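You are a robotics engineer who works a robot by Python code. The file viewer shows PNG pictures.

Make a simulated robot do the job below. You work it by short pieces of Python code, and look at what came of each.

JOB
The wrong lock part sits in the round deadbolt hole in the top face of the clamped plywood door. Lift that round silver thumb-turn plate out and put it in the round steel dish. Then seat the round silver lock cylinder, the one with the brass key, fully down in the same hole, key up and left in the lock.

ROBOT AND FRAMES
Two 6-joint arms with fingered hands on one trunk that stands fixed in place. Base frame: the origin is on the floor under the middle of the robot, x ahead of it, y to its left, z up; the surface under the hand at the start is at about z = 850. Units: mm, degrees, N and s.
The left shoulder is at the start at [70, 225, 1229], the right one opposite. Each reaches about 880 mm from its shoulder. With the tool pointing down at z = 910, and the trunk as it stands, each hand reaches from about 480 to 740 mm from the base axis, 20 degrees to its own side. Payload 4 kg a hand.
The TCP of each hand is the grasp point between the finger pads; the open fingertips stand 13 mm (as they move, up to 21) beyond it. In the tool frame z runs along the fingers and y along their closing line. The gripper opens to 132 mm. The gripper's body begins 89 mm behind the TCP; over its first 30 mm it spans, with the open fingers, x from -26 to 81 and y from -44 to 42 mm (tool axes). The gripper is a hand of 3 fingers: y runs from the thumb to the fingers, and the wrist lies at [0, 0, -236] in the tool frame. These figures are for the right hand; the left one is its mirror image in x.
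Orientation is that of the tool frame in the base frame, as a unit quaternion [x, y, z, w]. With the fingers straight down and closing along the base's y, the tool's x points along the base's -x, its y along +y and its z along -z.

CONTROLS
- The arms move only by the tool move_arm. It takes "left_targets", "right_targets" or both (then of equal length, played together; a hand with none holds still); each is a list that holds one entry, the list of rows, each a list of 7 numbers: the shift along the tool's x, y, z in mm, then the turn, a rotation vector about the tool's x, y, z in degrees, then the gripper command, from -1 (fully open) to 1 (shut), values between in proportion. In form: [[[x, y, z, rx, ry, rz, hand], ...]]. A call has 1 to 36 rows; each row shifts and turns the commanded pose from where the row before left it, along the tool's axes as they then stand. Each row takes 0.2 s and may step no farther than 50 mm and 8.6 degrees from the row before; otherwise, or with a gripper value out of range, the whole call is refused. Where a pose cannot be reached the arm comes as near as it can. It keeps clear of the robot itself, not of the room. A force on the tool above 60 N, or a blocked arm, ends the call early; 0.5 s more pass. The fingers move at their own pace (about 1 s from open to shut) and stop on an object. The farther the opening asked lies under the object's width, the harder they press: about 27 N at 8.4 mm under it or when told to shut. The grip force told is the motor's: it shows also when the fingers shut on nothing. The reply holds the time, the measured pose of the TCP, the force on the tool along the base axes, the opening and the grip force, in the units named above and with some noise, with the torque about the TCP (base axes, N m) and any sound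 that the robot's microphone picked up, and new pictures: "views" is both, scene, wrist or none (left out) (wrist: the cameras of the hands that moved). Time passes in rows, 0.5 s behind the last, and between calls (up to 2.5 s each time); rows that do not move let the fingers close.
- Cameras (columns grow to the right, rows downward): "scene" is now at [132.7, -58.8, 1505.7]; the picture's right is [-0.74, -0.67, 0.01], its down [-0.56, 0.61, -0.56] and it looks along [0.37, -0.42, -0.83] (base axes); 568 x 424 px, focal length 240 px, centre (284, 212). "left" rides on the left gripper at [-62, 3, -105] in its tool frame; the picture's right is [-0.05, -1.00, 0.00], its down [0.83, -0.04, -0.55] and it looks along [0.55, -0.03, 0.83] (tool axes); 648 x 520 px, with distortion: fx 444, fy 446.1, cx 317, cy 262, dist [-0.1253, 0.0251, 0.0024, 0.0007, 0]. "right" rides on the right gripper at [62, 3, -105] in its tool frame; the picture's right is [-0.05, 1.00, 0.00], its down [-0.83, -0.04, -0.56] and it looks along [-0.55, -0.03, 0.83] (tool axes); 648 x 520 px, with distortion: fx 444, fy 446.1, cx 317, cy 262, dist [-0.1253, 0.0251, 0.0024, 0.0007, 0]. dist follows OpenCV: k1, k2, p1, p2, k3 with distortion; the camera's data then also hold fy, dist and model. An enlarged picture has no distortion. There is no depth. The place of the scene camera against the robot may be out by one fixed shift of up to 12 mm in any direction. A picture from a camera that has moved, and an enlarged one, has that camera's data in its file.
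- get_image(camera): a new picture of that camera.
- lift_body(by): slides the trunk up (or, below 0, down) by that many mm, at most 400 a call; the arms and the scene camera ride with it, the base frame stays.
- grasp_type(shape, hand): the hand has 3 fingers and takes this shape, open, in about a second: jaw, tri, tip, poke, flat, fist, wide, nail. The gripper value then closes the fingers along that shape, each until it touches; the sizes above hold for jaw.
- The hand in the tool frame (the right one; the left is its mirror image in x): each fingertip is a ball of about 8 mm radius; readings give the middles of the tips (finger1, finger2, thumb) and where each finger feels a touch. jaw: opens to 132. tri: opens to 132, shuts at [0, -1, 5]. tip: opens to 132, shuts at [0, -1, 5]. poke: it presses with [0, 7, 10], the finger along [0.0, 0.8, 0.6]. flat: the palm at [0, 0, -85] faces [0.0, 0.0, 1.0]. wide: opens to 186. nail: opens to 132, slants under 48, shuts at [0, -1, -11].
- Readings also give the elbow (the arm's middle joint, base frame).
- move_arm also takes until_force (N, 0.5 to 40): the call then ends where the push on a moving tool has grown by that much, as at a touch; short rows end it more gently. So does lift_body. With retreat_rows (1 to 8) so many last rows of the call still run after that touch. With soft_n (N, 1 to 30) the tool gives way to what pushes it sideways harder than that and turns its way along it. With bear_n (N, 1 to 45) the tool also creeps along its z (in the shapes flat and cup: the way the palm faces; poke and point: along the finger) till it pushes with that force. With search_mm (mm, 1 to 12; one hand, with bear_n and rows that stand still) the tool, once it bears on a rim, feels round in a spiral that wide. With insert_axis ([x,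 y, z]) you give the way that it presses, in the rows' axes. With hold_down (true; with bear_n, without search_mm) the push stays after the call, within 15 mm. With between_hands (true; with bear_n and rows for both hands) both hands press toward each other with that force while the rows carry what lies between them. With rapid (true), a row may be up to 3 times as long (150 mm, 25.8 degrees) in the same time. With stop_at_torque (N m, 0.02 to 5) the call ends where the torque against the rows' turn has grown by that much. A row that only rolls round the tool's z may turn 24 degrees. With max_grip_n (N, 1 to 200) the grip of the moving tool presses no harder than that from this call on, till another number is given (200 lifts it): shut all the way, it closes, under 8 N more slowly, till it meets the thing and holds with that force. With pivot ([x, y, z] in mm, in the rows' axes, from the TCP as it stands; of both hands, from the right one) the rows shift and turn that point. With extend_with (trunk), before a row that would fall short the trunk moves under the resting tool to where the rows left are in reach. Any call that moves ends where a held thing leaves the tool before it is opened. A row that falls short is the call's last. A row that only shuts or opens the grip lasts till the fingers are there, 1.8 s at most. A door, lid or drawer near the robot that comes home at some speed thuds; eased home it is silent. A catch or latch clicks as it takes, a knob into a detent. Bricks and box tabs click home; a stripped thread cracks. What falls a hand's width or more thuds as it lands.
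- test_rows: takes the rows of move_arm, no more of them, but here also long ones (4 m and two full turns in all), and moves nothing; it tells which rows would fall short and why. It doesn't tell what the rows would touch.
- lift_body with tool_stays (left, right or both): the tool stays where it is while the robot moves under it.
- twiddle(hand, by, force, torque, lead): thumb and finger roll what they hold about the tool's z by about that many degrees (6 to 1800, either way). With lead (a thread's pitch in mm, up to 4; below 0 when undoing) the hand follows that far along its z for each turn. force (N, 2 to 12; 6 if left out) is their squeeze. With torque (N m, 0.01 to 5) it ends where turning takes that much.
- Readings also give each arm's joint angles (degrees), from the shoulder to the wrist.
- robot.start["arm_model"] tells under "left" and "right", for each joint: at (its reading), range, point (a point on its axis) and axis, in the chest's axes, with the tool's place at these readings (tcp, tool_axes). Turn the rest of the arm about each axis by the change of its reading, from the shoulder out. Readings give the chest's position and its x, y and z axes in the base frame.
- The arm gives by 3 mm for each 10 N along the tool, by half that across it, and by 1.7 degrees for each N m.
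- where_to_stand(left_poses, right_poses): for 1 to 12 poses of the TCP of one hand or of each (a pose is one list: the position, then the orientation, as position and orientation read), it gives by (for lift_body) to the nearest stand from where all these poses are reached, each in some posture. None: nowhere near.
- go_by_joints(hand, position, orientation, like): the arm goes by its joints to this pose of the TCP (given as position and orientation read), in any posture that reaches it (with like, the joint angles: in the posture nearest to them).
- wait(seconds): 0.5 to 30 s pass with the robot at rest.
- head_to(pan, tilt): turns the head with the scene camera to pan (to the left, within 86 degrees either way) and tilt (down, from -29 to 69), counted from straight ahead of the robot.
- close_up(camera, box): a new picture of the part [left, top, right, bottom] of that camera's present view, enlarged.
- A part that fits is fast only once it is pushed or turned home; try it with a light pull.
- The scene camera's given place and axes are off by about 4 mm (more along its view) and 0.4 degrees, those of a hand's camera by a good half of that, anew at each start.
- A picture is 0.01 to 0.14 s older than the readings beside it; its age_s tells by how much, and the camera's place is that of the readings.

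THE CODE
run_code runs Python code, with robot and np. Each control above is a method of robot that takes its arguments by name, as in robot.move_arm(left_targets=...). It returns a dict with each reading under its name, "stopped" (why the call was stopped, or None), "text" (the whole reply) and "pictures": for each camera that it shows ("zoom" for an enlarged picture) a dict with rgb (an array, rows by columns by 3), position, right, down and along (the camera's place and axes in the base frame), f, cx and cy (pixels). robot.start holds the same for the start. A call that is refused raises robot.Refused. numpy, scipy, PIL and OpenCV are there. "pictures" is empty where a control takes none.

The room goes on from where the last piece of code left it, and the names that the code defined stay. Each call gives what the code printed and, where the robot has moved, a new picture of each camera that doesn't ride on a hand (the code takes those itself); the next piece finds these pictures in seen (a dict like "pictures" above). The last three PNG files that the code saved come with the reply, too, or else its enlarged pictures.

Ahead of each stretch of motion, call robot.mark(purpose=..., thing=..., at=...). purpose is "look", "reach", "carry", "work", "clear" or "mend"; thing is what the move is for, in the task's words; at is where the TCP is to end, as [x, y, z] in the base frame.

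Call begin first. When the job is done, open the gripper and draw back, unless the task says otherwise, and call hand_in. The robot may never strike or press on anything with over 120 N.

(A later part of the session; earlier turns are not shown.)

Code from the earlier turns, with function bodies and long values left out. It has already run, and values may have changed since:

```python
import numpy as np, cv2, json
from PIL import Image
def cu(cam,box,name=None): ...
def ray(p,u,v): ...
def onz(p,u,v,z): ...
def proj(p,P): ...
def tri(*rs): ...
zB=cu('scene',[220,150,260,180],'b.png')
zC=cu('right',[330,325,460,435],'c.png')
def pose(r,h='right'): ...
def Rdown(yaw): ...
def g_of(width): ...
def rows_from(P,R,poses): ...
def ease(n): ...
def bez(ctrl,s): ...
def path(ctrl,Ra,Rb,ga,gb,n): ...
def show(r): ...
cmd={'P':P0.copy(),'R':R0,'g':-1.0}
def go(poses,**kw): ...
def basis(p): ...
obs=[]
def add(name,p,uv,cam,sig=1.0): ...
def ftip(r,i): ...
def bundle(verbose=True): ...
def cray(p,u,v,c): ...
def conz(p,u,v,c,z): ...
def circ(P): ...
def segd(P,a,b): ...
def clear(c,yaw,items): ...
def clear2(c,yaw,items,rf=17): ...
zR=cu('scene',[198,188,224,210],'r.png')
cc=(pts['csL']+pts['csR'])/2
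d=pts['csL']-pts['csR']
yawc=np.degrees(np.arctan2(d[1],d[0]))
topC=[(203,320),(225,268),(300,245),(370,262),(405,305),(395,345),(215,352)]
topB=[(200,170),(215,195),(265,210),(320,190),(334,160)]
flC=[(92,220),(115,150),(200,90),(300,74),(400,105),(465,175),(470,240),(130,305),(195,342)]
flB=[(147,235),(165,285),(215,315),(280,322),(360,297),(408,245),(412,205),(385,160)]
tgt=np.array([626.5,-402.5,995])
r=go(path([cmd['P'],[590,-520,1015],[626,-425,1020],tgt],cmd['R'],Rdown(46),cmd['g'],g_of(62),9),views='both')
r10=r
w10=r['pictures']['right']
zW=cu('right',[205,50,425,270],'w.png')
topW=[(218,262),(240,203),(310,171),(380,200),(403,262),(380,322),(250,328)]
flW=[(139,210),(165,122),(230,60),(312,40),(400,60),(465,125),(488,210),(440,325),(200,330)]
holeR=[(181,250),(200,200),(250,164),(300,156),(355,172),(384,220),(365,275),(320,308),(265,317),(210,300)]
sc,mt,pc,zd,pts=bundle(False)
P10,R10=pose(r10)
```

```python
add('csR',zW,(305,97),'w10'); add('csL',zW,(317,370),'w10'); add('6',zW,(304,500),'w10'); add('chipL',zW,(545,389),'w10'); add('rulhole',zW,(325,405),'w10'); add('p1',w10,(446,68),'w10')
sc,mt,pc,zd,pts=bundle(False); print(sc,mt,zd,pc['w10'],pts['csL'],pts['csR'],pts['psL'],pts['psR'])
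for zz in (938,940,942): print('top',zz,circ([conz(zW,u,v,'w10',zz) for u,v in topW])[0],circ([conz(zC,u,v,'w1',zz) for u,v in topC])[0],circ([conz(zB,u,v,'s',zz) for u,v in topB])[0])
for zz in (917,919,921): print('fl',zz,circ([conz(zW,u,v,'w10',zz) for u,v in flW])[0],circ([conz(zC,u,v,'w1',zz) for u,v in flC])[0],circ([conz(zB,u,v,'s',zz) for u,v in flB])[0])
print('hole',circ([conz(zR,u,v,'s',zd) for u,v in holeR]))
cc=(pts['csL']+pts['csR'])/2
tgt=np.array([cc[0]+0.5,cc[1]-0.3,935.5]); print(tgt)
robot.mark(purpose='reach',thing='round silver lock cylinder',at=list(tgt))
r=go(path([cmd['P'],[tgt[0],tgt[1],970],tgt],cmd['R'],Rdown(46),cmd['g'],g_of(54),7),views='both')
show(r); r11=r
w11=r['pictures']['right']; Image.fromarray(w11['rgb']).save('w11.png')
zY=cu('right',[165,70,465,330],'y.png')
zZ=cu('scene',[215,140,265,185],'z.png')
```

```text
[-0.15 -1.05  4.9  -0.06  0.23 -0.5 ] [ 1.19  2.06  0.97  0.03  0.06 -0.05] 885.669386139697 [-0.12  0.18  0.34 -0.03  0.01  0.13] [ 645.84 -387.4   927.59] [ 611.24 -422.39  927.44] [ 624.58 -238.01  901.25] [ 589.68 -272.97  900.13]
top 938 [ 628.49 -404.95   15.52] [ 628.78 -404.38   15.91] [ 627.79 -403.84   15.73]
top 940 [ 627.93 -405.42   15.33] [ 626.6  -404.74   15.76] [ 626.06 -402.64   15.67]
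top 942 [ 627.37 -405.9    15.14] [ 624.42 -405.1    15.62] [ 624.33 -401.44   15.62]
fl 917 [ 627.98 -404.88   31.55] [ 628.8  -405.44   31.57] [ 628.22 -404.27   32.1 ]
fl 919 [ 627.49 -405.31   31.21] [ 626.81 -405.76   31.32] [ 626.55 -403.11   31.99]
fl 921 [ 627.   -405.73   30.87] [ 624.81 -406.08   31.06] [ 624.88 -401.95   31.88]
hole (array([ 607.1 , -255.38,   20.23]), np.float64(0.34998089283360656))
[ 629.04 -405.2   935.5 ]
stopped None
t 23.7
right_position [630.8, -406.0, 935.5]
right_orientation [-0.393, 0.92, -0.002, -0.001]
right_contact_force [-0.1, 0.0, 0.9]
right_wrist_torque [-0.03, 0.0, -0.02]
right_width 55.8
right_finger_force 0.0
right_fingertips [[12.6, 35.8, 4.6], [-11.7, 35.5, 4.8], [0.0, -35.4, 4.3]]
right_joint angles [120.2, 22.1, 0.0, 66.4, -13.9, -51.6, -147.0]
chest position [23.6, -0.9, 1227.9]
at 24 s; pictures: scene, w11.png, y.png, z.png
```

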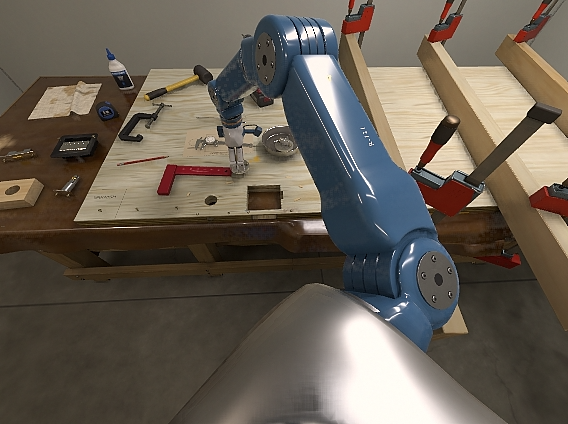

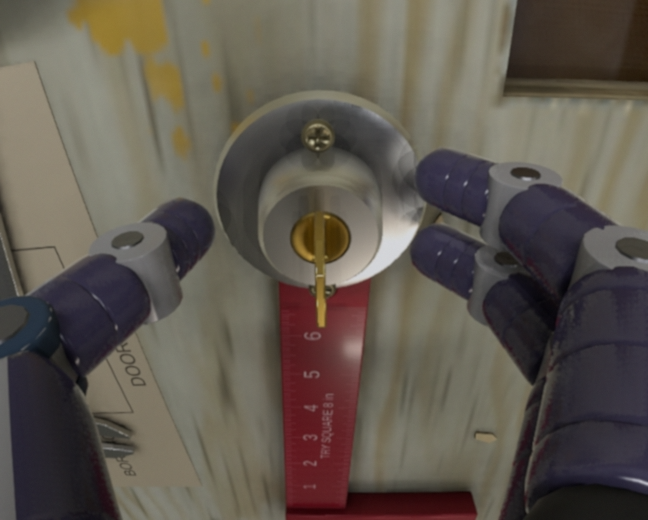

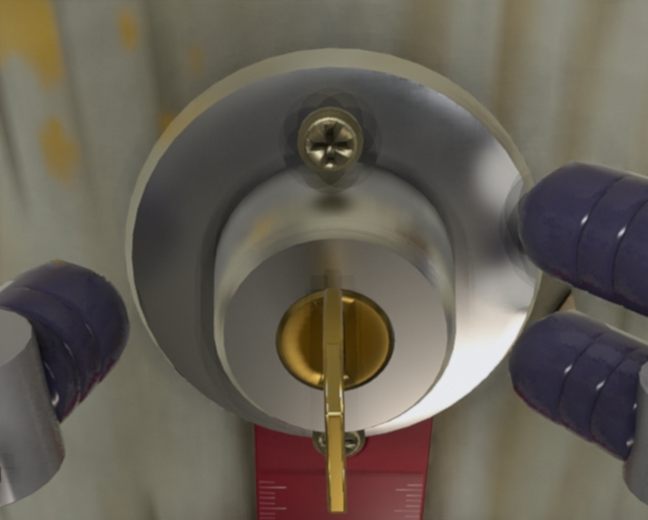

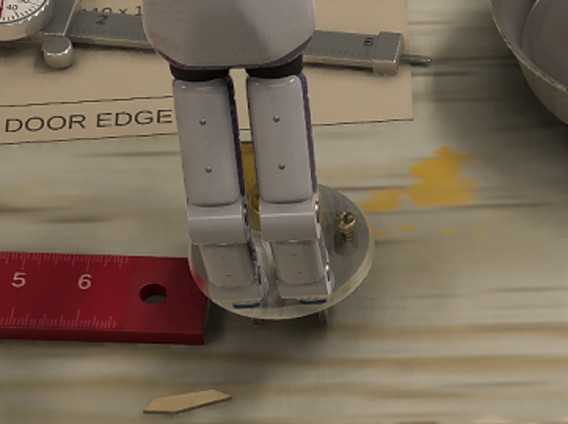

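```python
add('csR',zY,(330,146),'w11'); add('csL',zY,(340,441),'w11'); add('6',w11,(313,337),'w11'); add('5',w11,(312,375),'w11'); add('p1',w11,(502,98),'w11')
sc,mt,pc,zd,pts=bundle(False); print(sc,mt,zd,pc['w11'],pts['csL'],pts['csR'],pts['psL'],pts['psR'])
P11,R11=pose(r11)
for n in ('csL','csR'): print(n,R11.inv().apply(pts[n]-P11))
topY=[(224,340),(250,272),(333,239),(415,270),(446,340),(420,400),(258,405)]
flY=[(132,250),(165,150),(240,87),(335,68),(430,92),(500,160),(490,365),(180,370)]
for zz in (936,938,940):
    c=circ([conz(zY,u,v,'w11',zz) for u,v in topY])[0]; print('top',zz,c,circ([conz(zW,u,v,'w10',zz) for u,v in topW])[0],R11.inv().apply([c[0],c[1],zz]-P11))
for zz in (915,917,919):
    c=circ([conz(zY,u,v,'w11',zz) for u,v in flY])[0]; print('fl',zz,c,circ([conz(zW,u,v,'w10',zz) for u,v in flW])[0],R11.inv().apply([c[0],c[1],zz]-P11))
```

```text
[-0.23 -1.08  4.89 -0.07  0.23 -0.49] [ 1.15  2.02  0.99  0.02  0.05 -0.05] 885.6457518011838 [ 0.03  0.01  0.02  0.06 -0.03 -0.08] [ 645.88 -387.49  927.5 ] [ 611.27 -422.38  927.5 ] [ 624.59 -238.08  901.2 ] [ 589.68 -273.04  900.08]
csL [-23.83   1.92   7.91]
csR [25.31  2.81  8.08]
top 936 [ 629.24 -404.46   15.69] [ 629.06 -404.51   15.71] [-0.03  2.2  -0.51]
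top 938 [ 628.38 -405.27   15.39] [ 628.5  -404.99   15.52] [ 1.15  2.24 -2.5 ]
top 940 [ 627.53 -406.08   15.09] [ 627.94 -405.46   15.33] [ 2.34  2.29 -4.5 ]
fl 915 [ 629.39 -405.11   31.96] [ 628.48 -404.5    31.89] [ 0.26  1.7  20.5 ]
fl 917 [ 628.68 -405.77   31.45] [ 627.99 -404.92   31.55] [ 1.24  1.74 18.5 ]
fl 919 [ 627.96 -406.44   30.94] [ 627.5  -405.34   31.2 ] [ 2.22  1.79 16.5 ]
at 24 s; pictures: none, as the robot has not moved
```

```python
tgt=cmd['P']+cmd['R'].apply([0.6,0.7,3.0])
robot.mark(purpose='reach',thing='round silver lock cylinder',at=list(tgt))
r=go([(tgt,cmd['R'],g_of(46)),(tgt,cmd['R'],1.0)],max_grip_n=24,views='both')
show(r); r12=r; print(r.get('right_touch'),r.get('right_mean force'))
zY2=cu('right',[165,70,465,330],'y.png')
zZ2=cu('scene',[215,140,265,185],'z.png')
```

```text
stopped None
t 25.7
right_position [629.2, -406.5, 933.7]
right_orientation [-0.393, 0.92, -0.002, -0.001]
right_contact_force [-0.1, -0.1, -0.7]
right_wrist_torque [0.01, 0.03, 0.04]
right_width 22.2
right_finger_force 20.5
right_fingertips [[11.8, 17.9, 5.0], [-12.7, 17.6, 5.4], [-0.9, -19.0, 2.7]]
right_joint angles [119.9, 22.0, 0.0, 66.5, -13.8, -51.3, -147.0]
chest position [23.5, -1.0, 1227.8]
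[[10.5, 13.5, 5.3], [-11.2, 12.5, 5.2], [0.5, -12.7, 3.2]] None
at 26 s; pictures: scene, y.png, z.png
```

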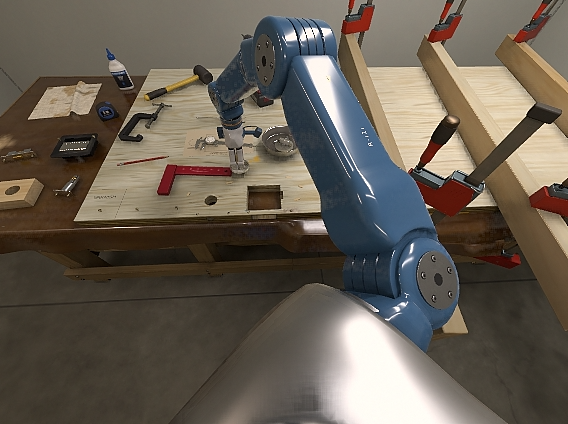

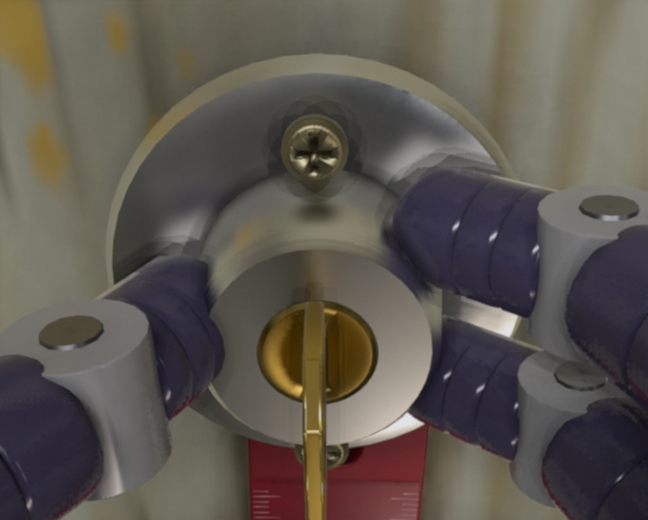

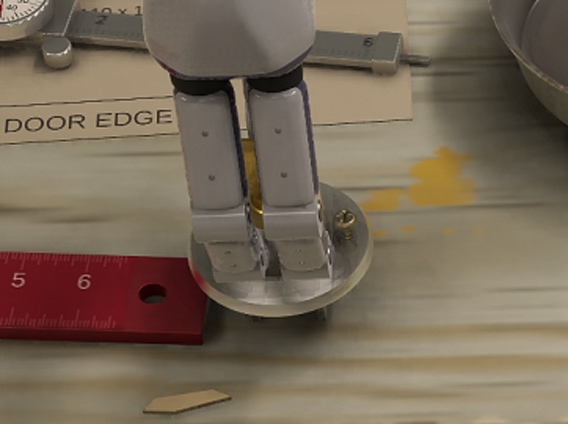

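```python
P12,R12=pose(r12)
topY2=[(235,282),(316,250),(398,280),(431,350),(405,412),(245,422)]
c=circ([conz(zY2,u,v,'w12',937) for u,v in topY2])[0]; print('top',c,R12.inv().apply([c[0],c[1],937]-P12))
s1=conz(zY2,314,155,'w12',927.5); print('screw',R12.inv().apply(s1-P12))
hole=circ([conz(zR,u,v,'s',zd) for u,v in holeR])[0]; print('hole',hole,'plate was',(pts['psL']+pts['psR'])/2)
inh=R12.inv().apply([c[0],c[1],937]-P12); inh[2]=0
off=cmd['P']-P12; print(off)
tgt=np.array([hole[0],hole[1],946])-Rdown(45.5).apply(inh)+[-0.5,0.8,-0.5]
a=cmd['P'].copy()
robot.mark(purpose='carry',thing='round silver lock cylinder',at=[float(hole[0]),float(hole[1]),907.5])
poses=path([a,a+[0,0,55],a+[-3,15,55],tgt+[0,-10,40],tgt+[0,0,35],tgt],cmd['R'],Rdown(45.5),1,1,13)
for p in poses: print(p[0])
r=go(poses,views='both')
show(r); r13=r
w13=r['pictures']['right']; Image.fromarray(w13['rgb']).save('w13.png')
zY3=cu('right',[165,70,465,330],'y.png')
zZ3=cu('scene',[185,170,240,215],'z.png')
```

```text
top [ 629.52 -405.52   15.55] [-0.92  0.44 -3.3 ]
screw [23.87  1.26  6.28]
hole [ 607.08 -255.45   20.23] plate was [ 607.14 -255.56  900.64]
[-1.08  1.36 -1.2 ]
[ 628.12 -405.12  935.44]
[ 628.04 -404.74  944.07]
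[ 627.57 -401.99  957.6 ]
[ 625.76 -390.93  971.6 ]
[ 622.64 -371.14  979.32]
[ 619.1  -347.95  982.33]
[ 615.51 -323.84  982.64]
[ 612.13 -300.49  980.85]
[ 609.2  -279.53  976.72]
[ 607.09 -263.39  968.75]
[ 606.31 -256.56  957.02]
[ 606.24 -255.65  948.44]
[ 606.24 -255.61  945.5 ]
stopped None
t 28.6
right_position [606.9, -254.9, 944.5]
right_orientation [-0.388, 0.922, -0.003, -0.002]
right_contact_force [0.1, -0.3, -1.9]
right_wrist_torque [0.02, 0.0, -0.02]
right_width 22.3
right_finger_force 24.4
right_fingertips [[11.8, 17.9, 5.0], [-12.3, 16.9, 4.8], [-0.8, -17.9, 3.7]]
right_joint angles [127.7, 4.4, 0.0, 84.1, -4.4, -42.5, -135.9]
chest position [23.7, -0.9, 1227.9]
at 29 s; pictures: scene, w13.png, y.png, z.png
```

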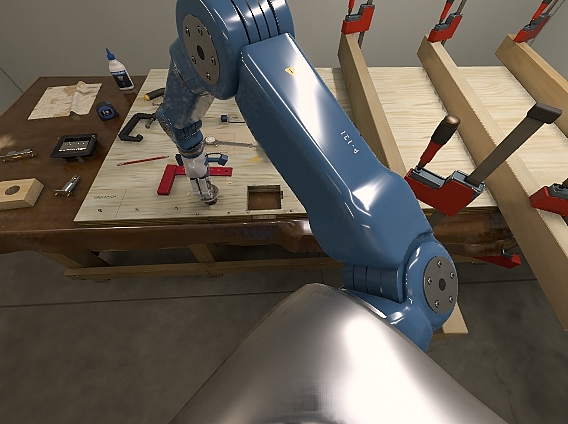

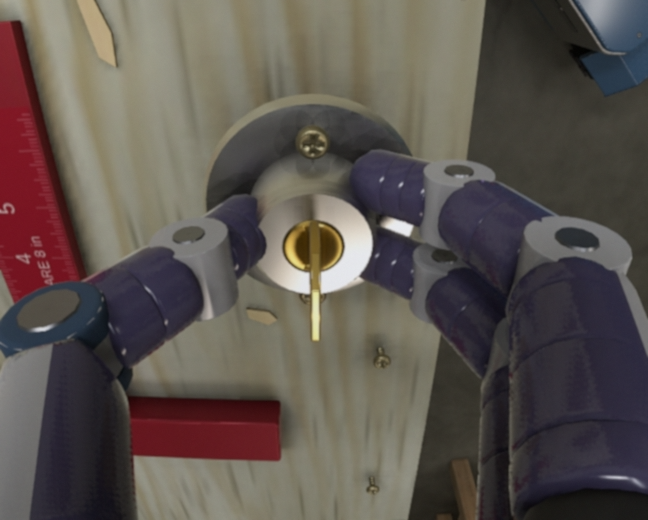

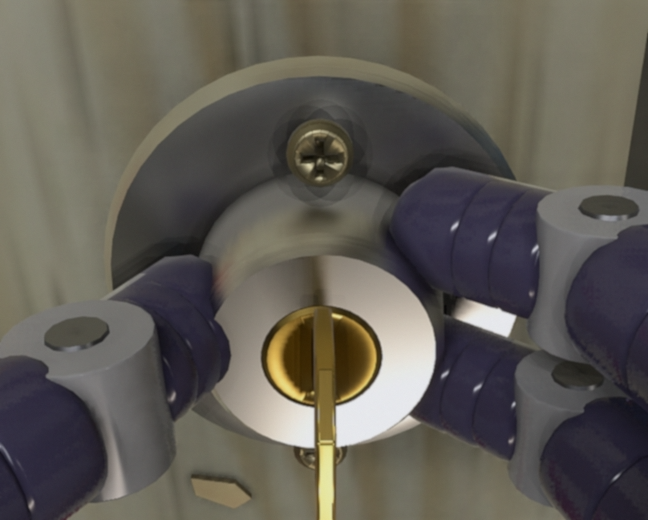

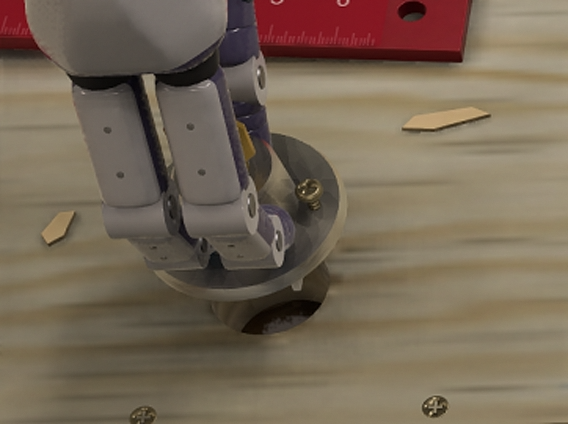

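```python
add('chipL',w13,(116,67),'w13'); add('loose',w13,(382,360),'w13'); add('5',w13,(7,209),'w13')
add('hs13',zY3,(320,158),'w13'); add('hs13',zZ3,(309,187),'s')
sc,mt,pc,zd,pts=bundle(False); print(sc,mt,zd,pc['w13'],pts['hs13'])
P13,R13=pose(r13)
hole=circ([conz(zR,u,v,'s',zd) for u,v in holeR])[0]; print('hole',hole,'plate was',(pts['psL']+pts['psR'])/2)
dz=P13[2]-P12[2]
topY3=[(240,288),(320,255),(402,285),(436,355),(408,418),(330,446),(245,422),(214,360)]
flY3=[(112,250),(135,175),(210,103),(318,76),(420,100),(490,160)]
flY3o=[(104,250),(127,165),(205,87),(315,56),(425,82),(500,150)]
flYo=[(125,250),(150,160),(230,75),(335,48),(440,75),(515,160)]
ct=circ([conz(zY3,u,v,'w13',937+dz) for u,v in topY3])[0]; cf=circ([conz(zY3,u,v,'w13',916+dz) for u,v in flY3])[0]
print('top',ct,'flange',cf,'flange outer',circ([conz(zY3,u,v,'w13',912.5+dz) for u,v in flY3o])[0],'ref outer',circ([conz(zY,u,v,'w11',912.5) for u,v in flYo])[0])
flZ=[(152,265),(190,290),(235,300),(290,286),(330,252),(347,208),(335,168),(300,140)]
print('scene flange bottom edge',circ([conz(zZ3,u,v,'s',912.5+dz) for u,v in flZ[:6]]))
for zz in (895,897,899): 
    q=conz(zZ3,297,290,'s',zz); print('foot',zz,q,q[:2]-hole[:2],np.linalg.norm(q[:2]-hole[:2]))
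for uv in ((258,324),(325,322)):
    q=conz(zZ,*uv,'s',zd); print('foot before',q,q[:2]-[628.7,-405])
Image.fromarray(cu('scene',[196,182,222,210])['rgb']).save('z.png')
```

```text
[-0.21 -0.92  5.02 -0.06  0.23 -0.51] [ 1.23  1.96  0.98  0.01  0.04 -0.03] 885.6258539462839 [-0.34 -0.03  0.02  0.03  0.08 -0.05] [ 588.24 -272.08  940.12]
hole [ 607.15 -255.38   20.24] plate was [ 607.26 -255.53  900.54]
top [ 606.99 -254.09   15.6 ] flange [ 607.42 -255.11   32.73] flange outer [ 607.52 -254.96   34.65] ref outer [ 628.63 -405.77   32.99]
scene flange bottom edge (array([ 606.21, -255.85,   32.69]), np.float64(0.837819845761878))
foot 895 [ 592.28 -257.74  895.  ] [-14.88  -2.36] 15.062900489400906
foot 897 [ 590.78 -257.09  897.  ] [-16.37  -1.72] 16.460444754076867
foot 899 [ 589.29 -256.45  899.  ] [-17.86  -1.07] 17.89669796336587
foot before [ 629.59 -388.61  885.63] [ 0.89 16.39]
foot before [ 612.11 -406.08  885.63] [-16.59  -1.08]
at 29 s; pictures: z.png
```

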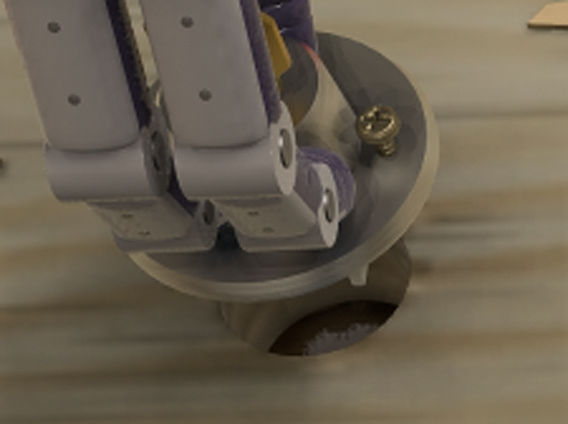

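```python
a=cmd['P'].copy()
zs=[4,9,14,19,24,28,31.5,34.5,37,39,41,43]
poses=[(a+[0.2,0.2,-z],cmd['R'],1) for z in zs]
r=go(poses,until_force=8,views='both')
show(r); r14=r; print([l for l in r['text'].split('\n') if 'sound' in l or 'hear' in l])
w14=r['pictures']['right']; Image.fromarray(w14['rgb']).save('w14.png')
zY4=cu('right',[165,70,465,330],'y.png')
zZ4=cu('scene',[193,184,231,212],'z.png')
```

```text
stopped stopped in row 12 (right hand): the force on the tool changed by as much as was asked; the commanded pose now lies on the row's line, as far along as the tool got
t 31.7
right_position [607.6, -256.1, 905.3]
right_orientation [-0.388, 0.922, -0.002, -0.001]
right_contact_force [0.6, 0.6, 1.2]
right_wrist_torque [0.05, 0.0, 0.03]
right_width 22.6
right_finger_force 24.7
right_fingertips [[12.3, 18.2, 3.6], [-12.3, 16.9, 4.8], [-0.8, -17.9, 3.7]]
right_joint angles [122.5, 4.4, 0.0, 82.2, -4.1, -39.2, -136.3]
chest position [23.9, -1.0, 1227.6]
[]
at 32 s; pictures: scene, w14.png, y.png, z.png
```

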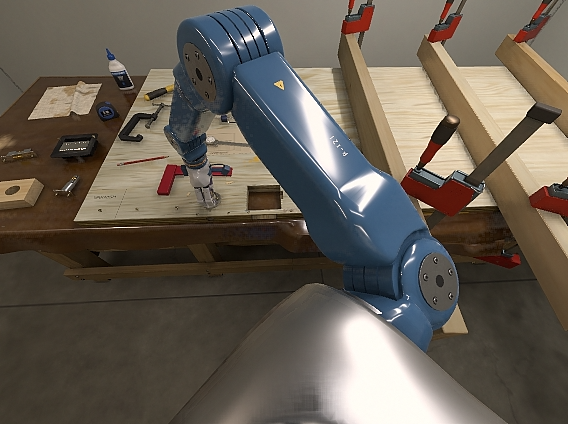

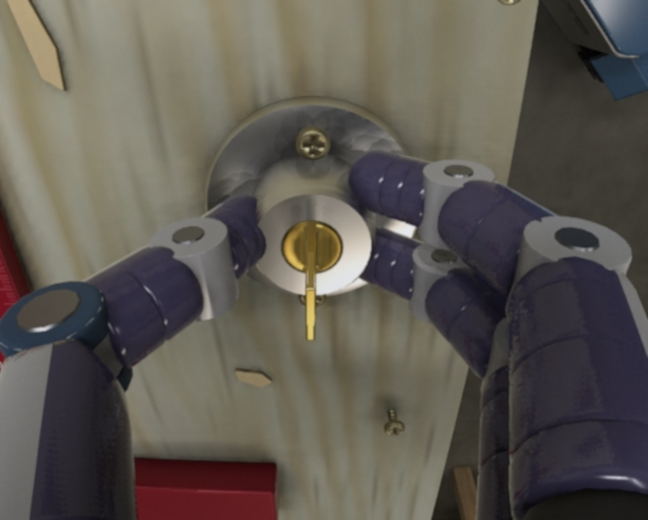

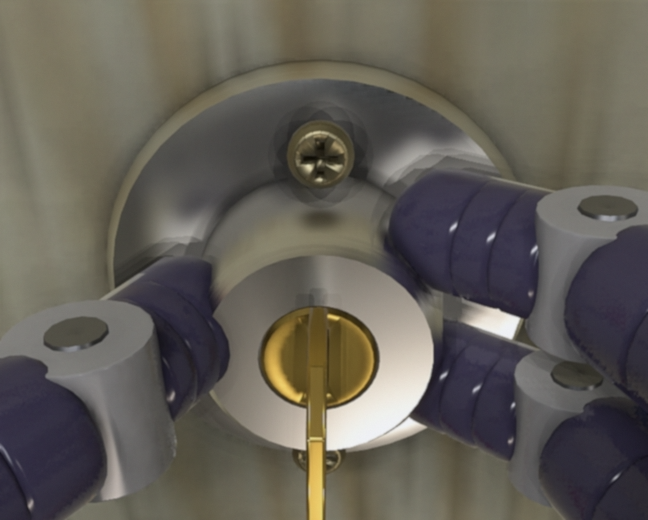

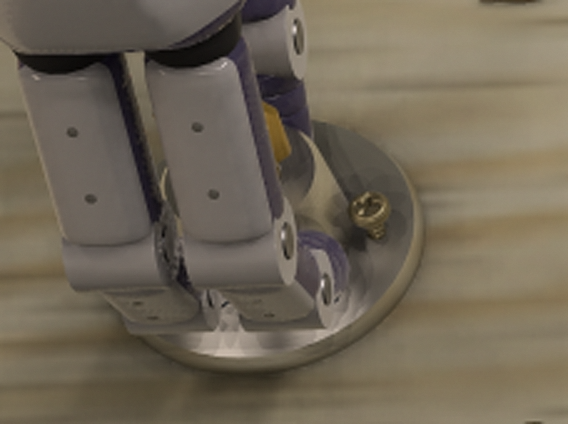

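```python
a=cmd['P'].copy(); Ra=cmd['R']
tgt=a+[-25,-20,135]
robot.mark(purpose='clear',thing='round silver lock cylinder',at=list(tgt))
poses=[(a,Ra,g_of(38)),(a,Ra,g_of(54))]+path([a,a+[0,0,80],a+[0,0,110],tgt],Ra,Ra,g_of(60),-1,9)
r=go(poses,views='both')
show(r); r15=r; print([l for l in r['text'].split('\n') if 'sound' in l or 'hear' in l])
w15=r['pictures']['right']; Image.fromarray(w15['rgb']).save('w15.png')
zZ5=cu('scene',[193,184,231,212],'z.png')
zZ6=cu('scene',[150,110,320,225],'y.png')
```

```text
stopped None
t 35.3
right_position [580.9, -275.9, 1038.6]
right_orientation [-0.388, 0.922, -0.003, -0.001]
right_contact_force [0.2, 0.1, -0.1]
right_wrist_torque [0.02, -0.02, -0.02]
right_width 132.2
right_finger_force 0.0
right_fingertips [[11.8, 73.5, 4.8], [-11.6, 73.0, 5.6], [-0.5, -75.4, 4.5]]
right_joint angles [141.9, 8.0, 0.0, 90.4, -8.5, -50.3, -135.4]
chest position [24.0, -1.1, 1227.7]
[]
at 35 s; pictures: scene, w15.png, z.png, y.png
```

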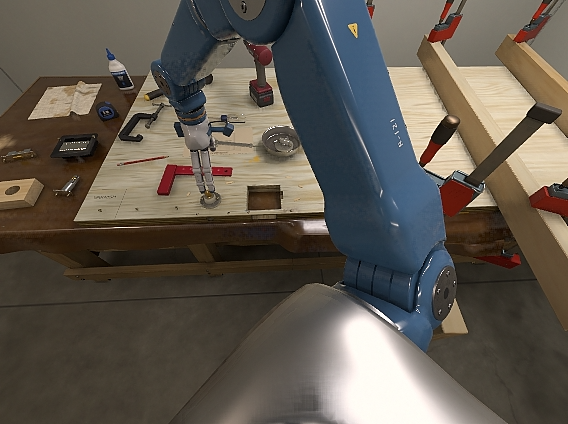

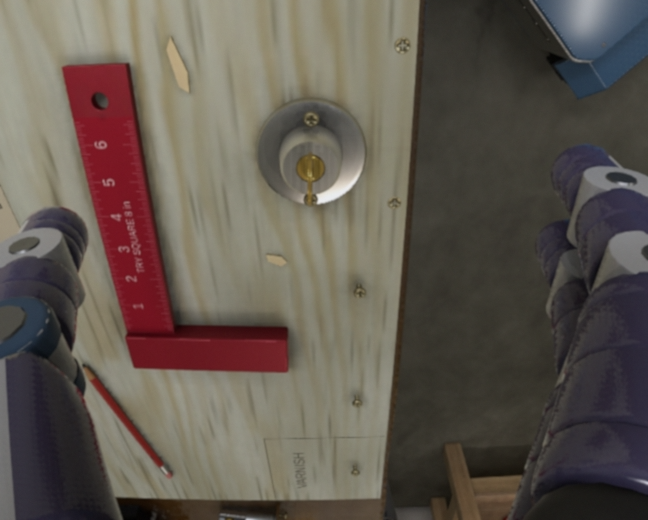

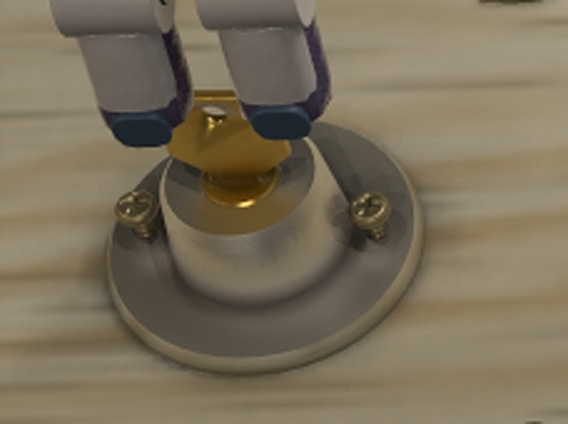

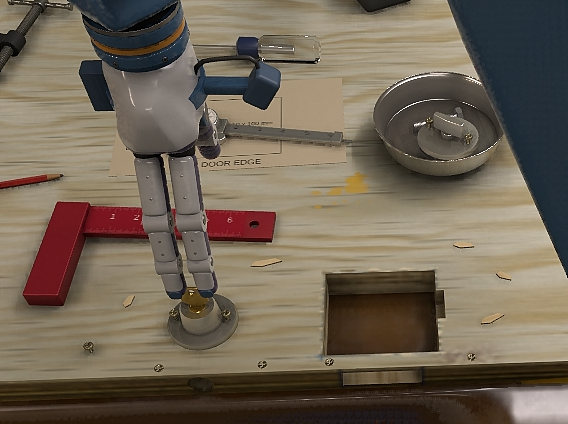

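Request:
hand_in()

```text
Handed in.
```

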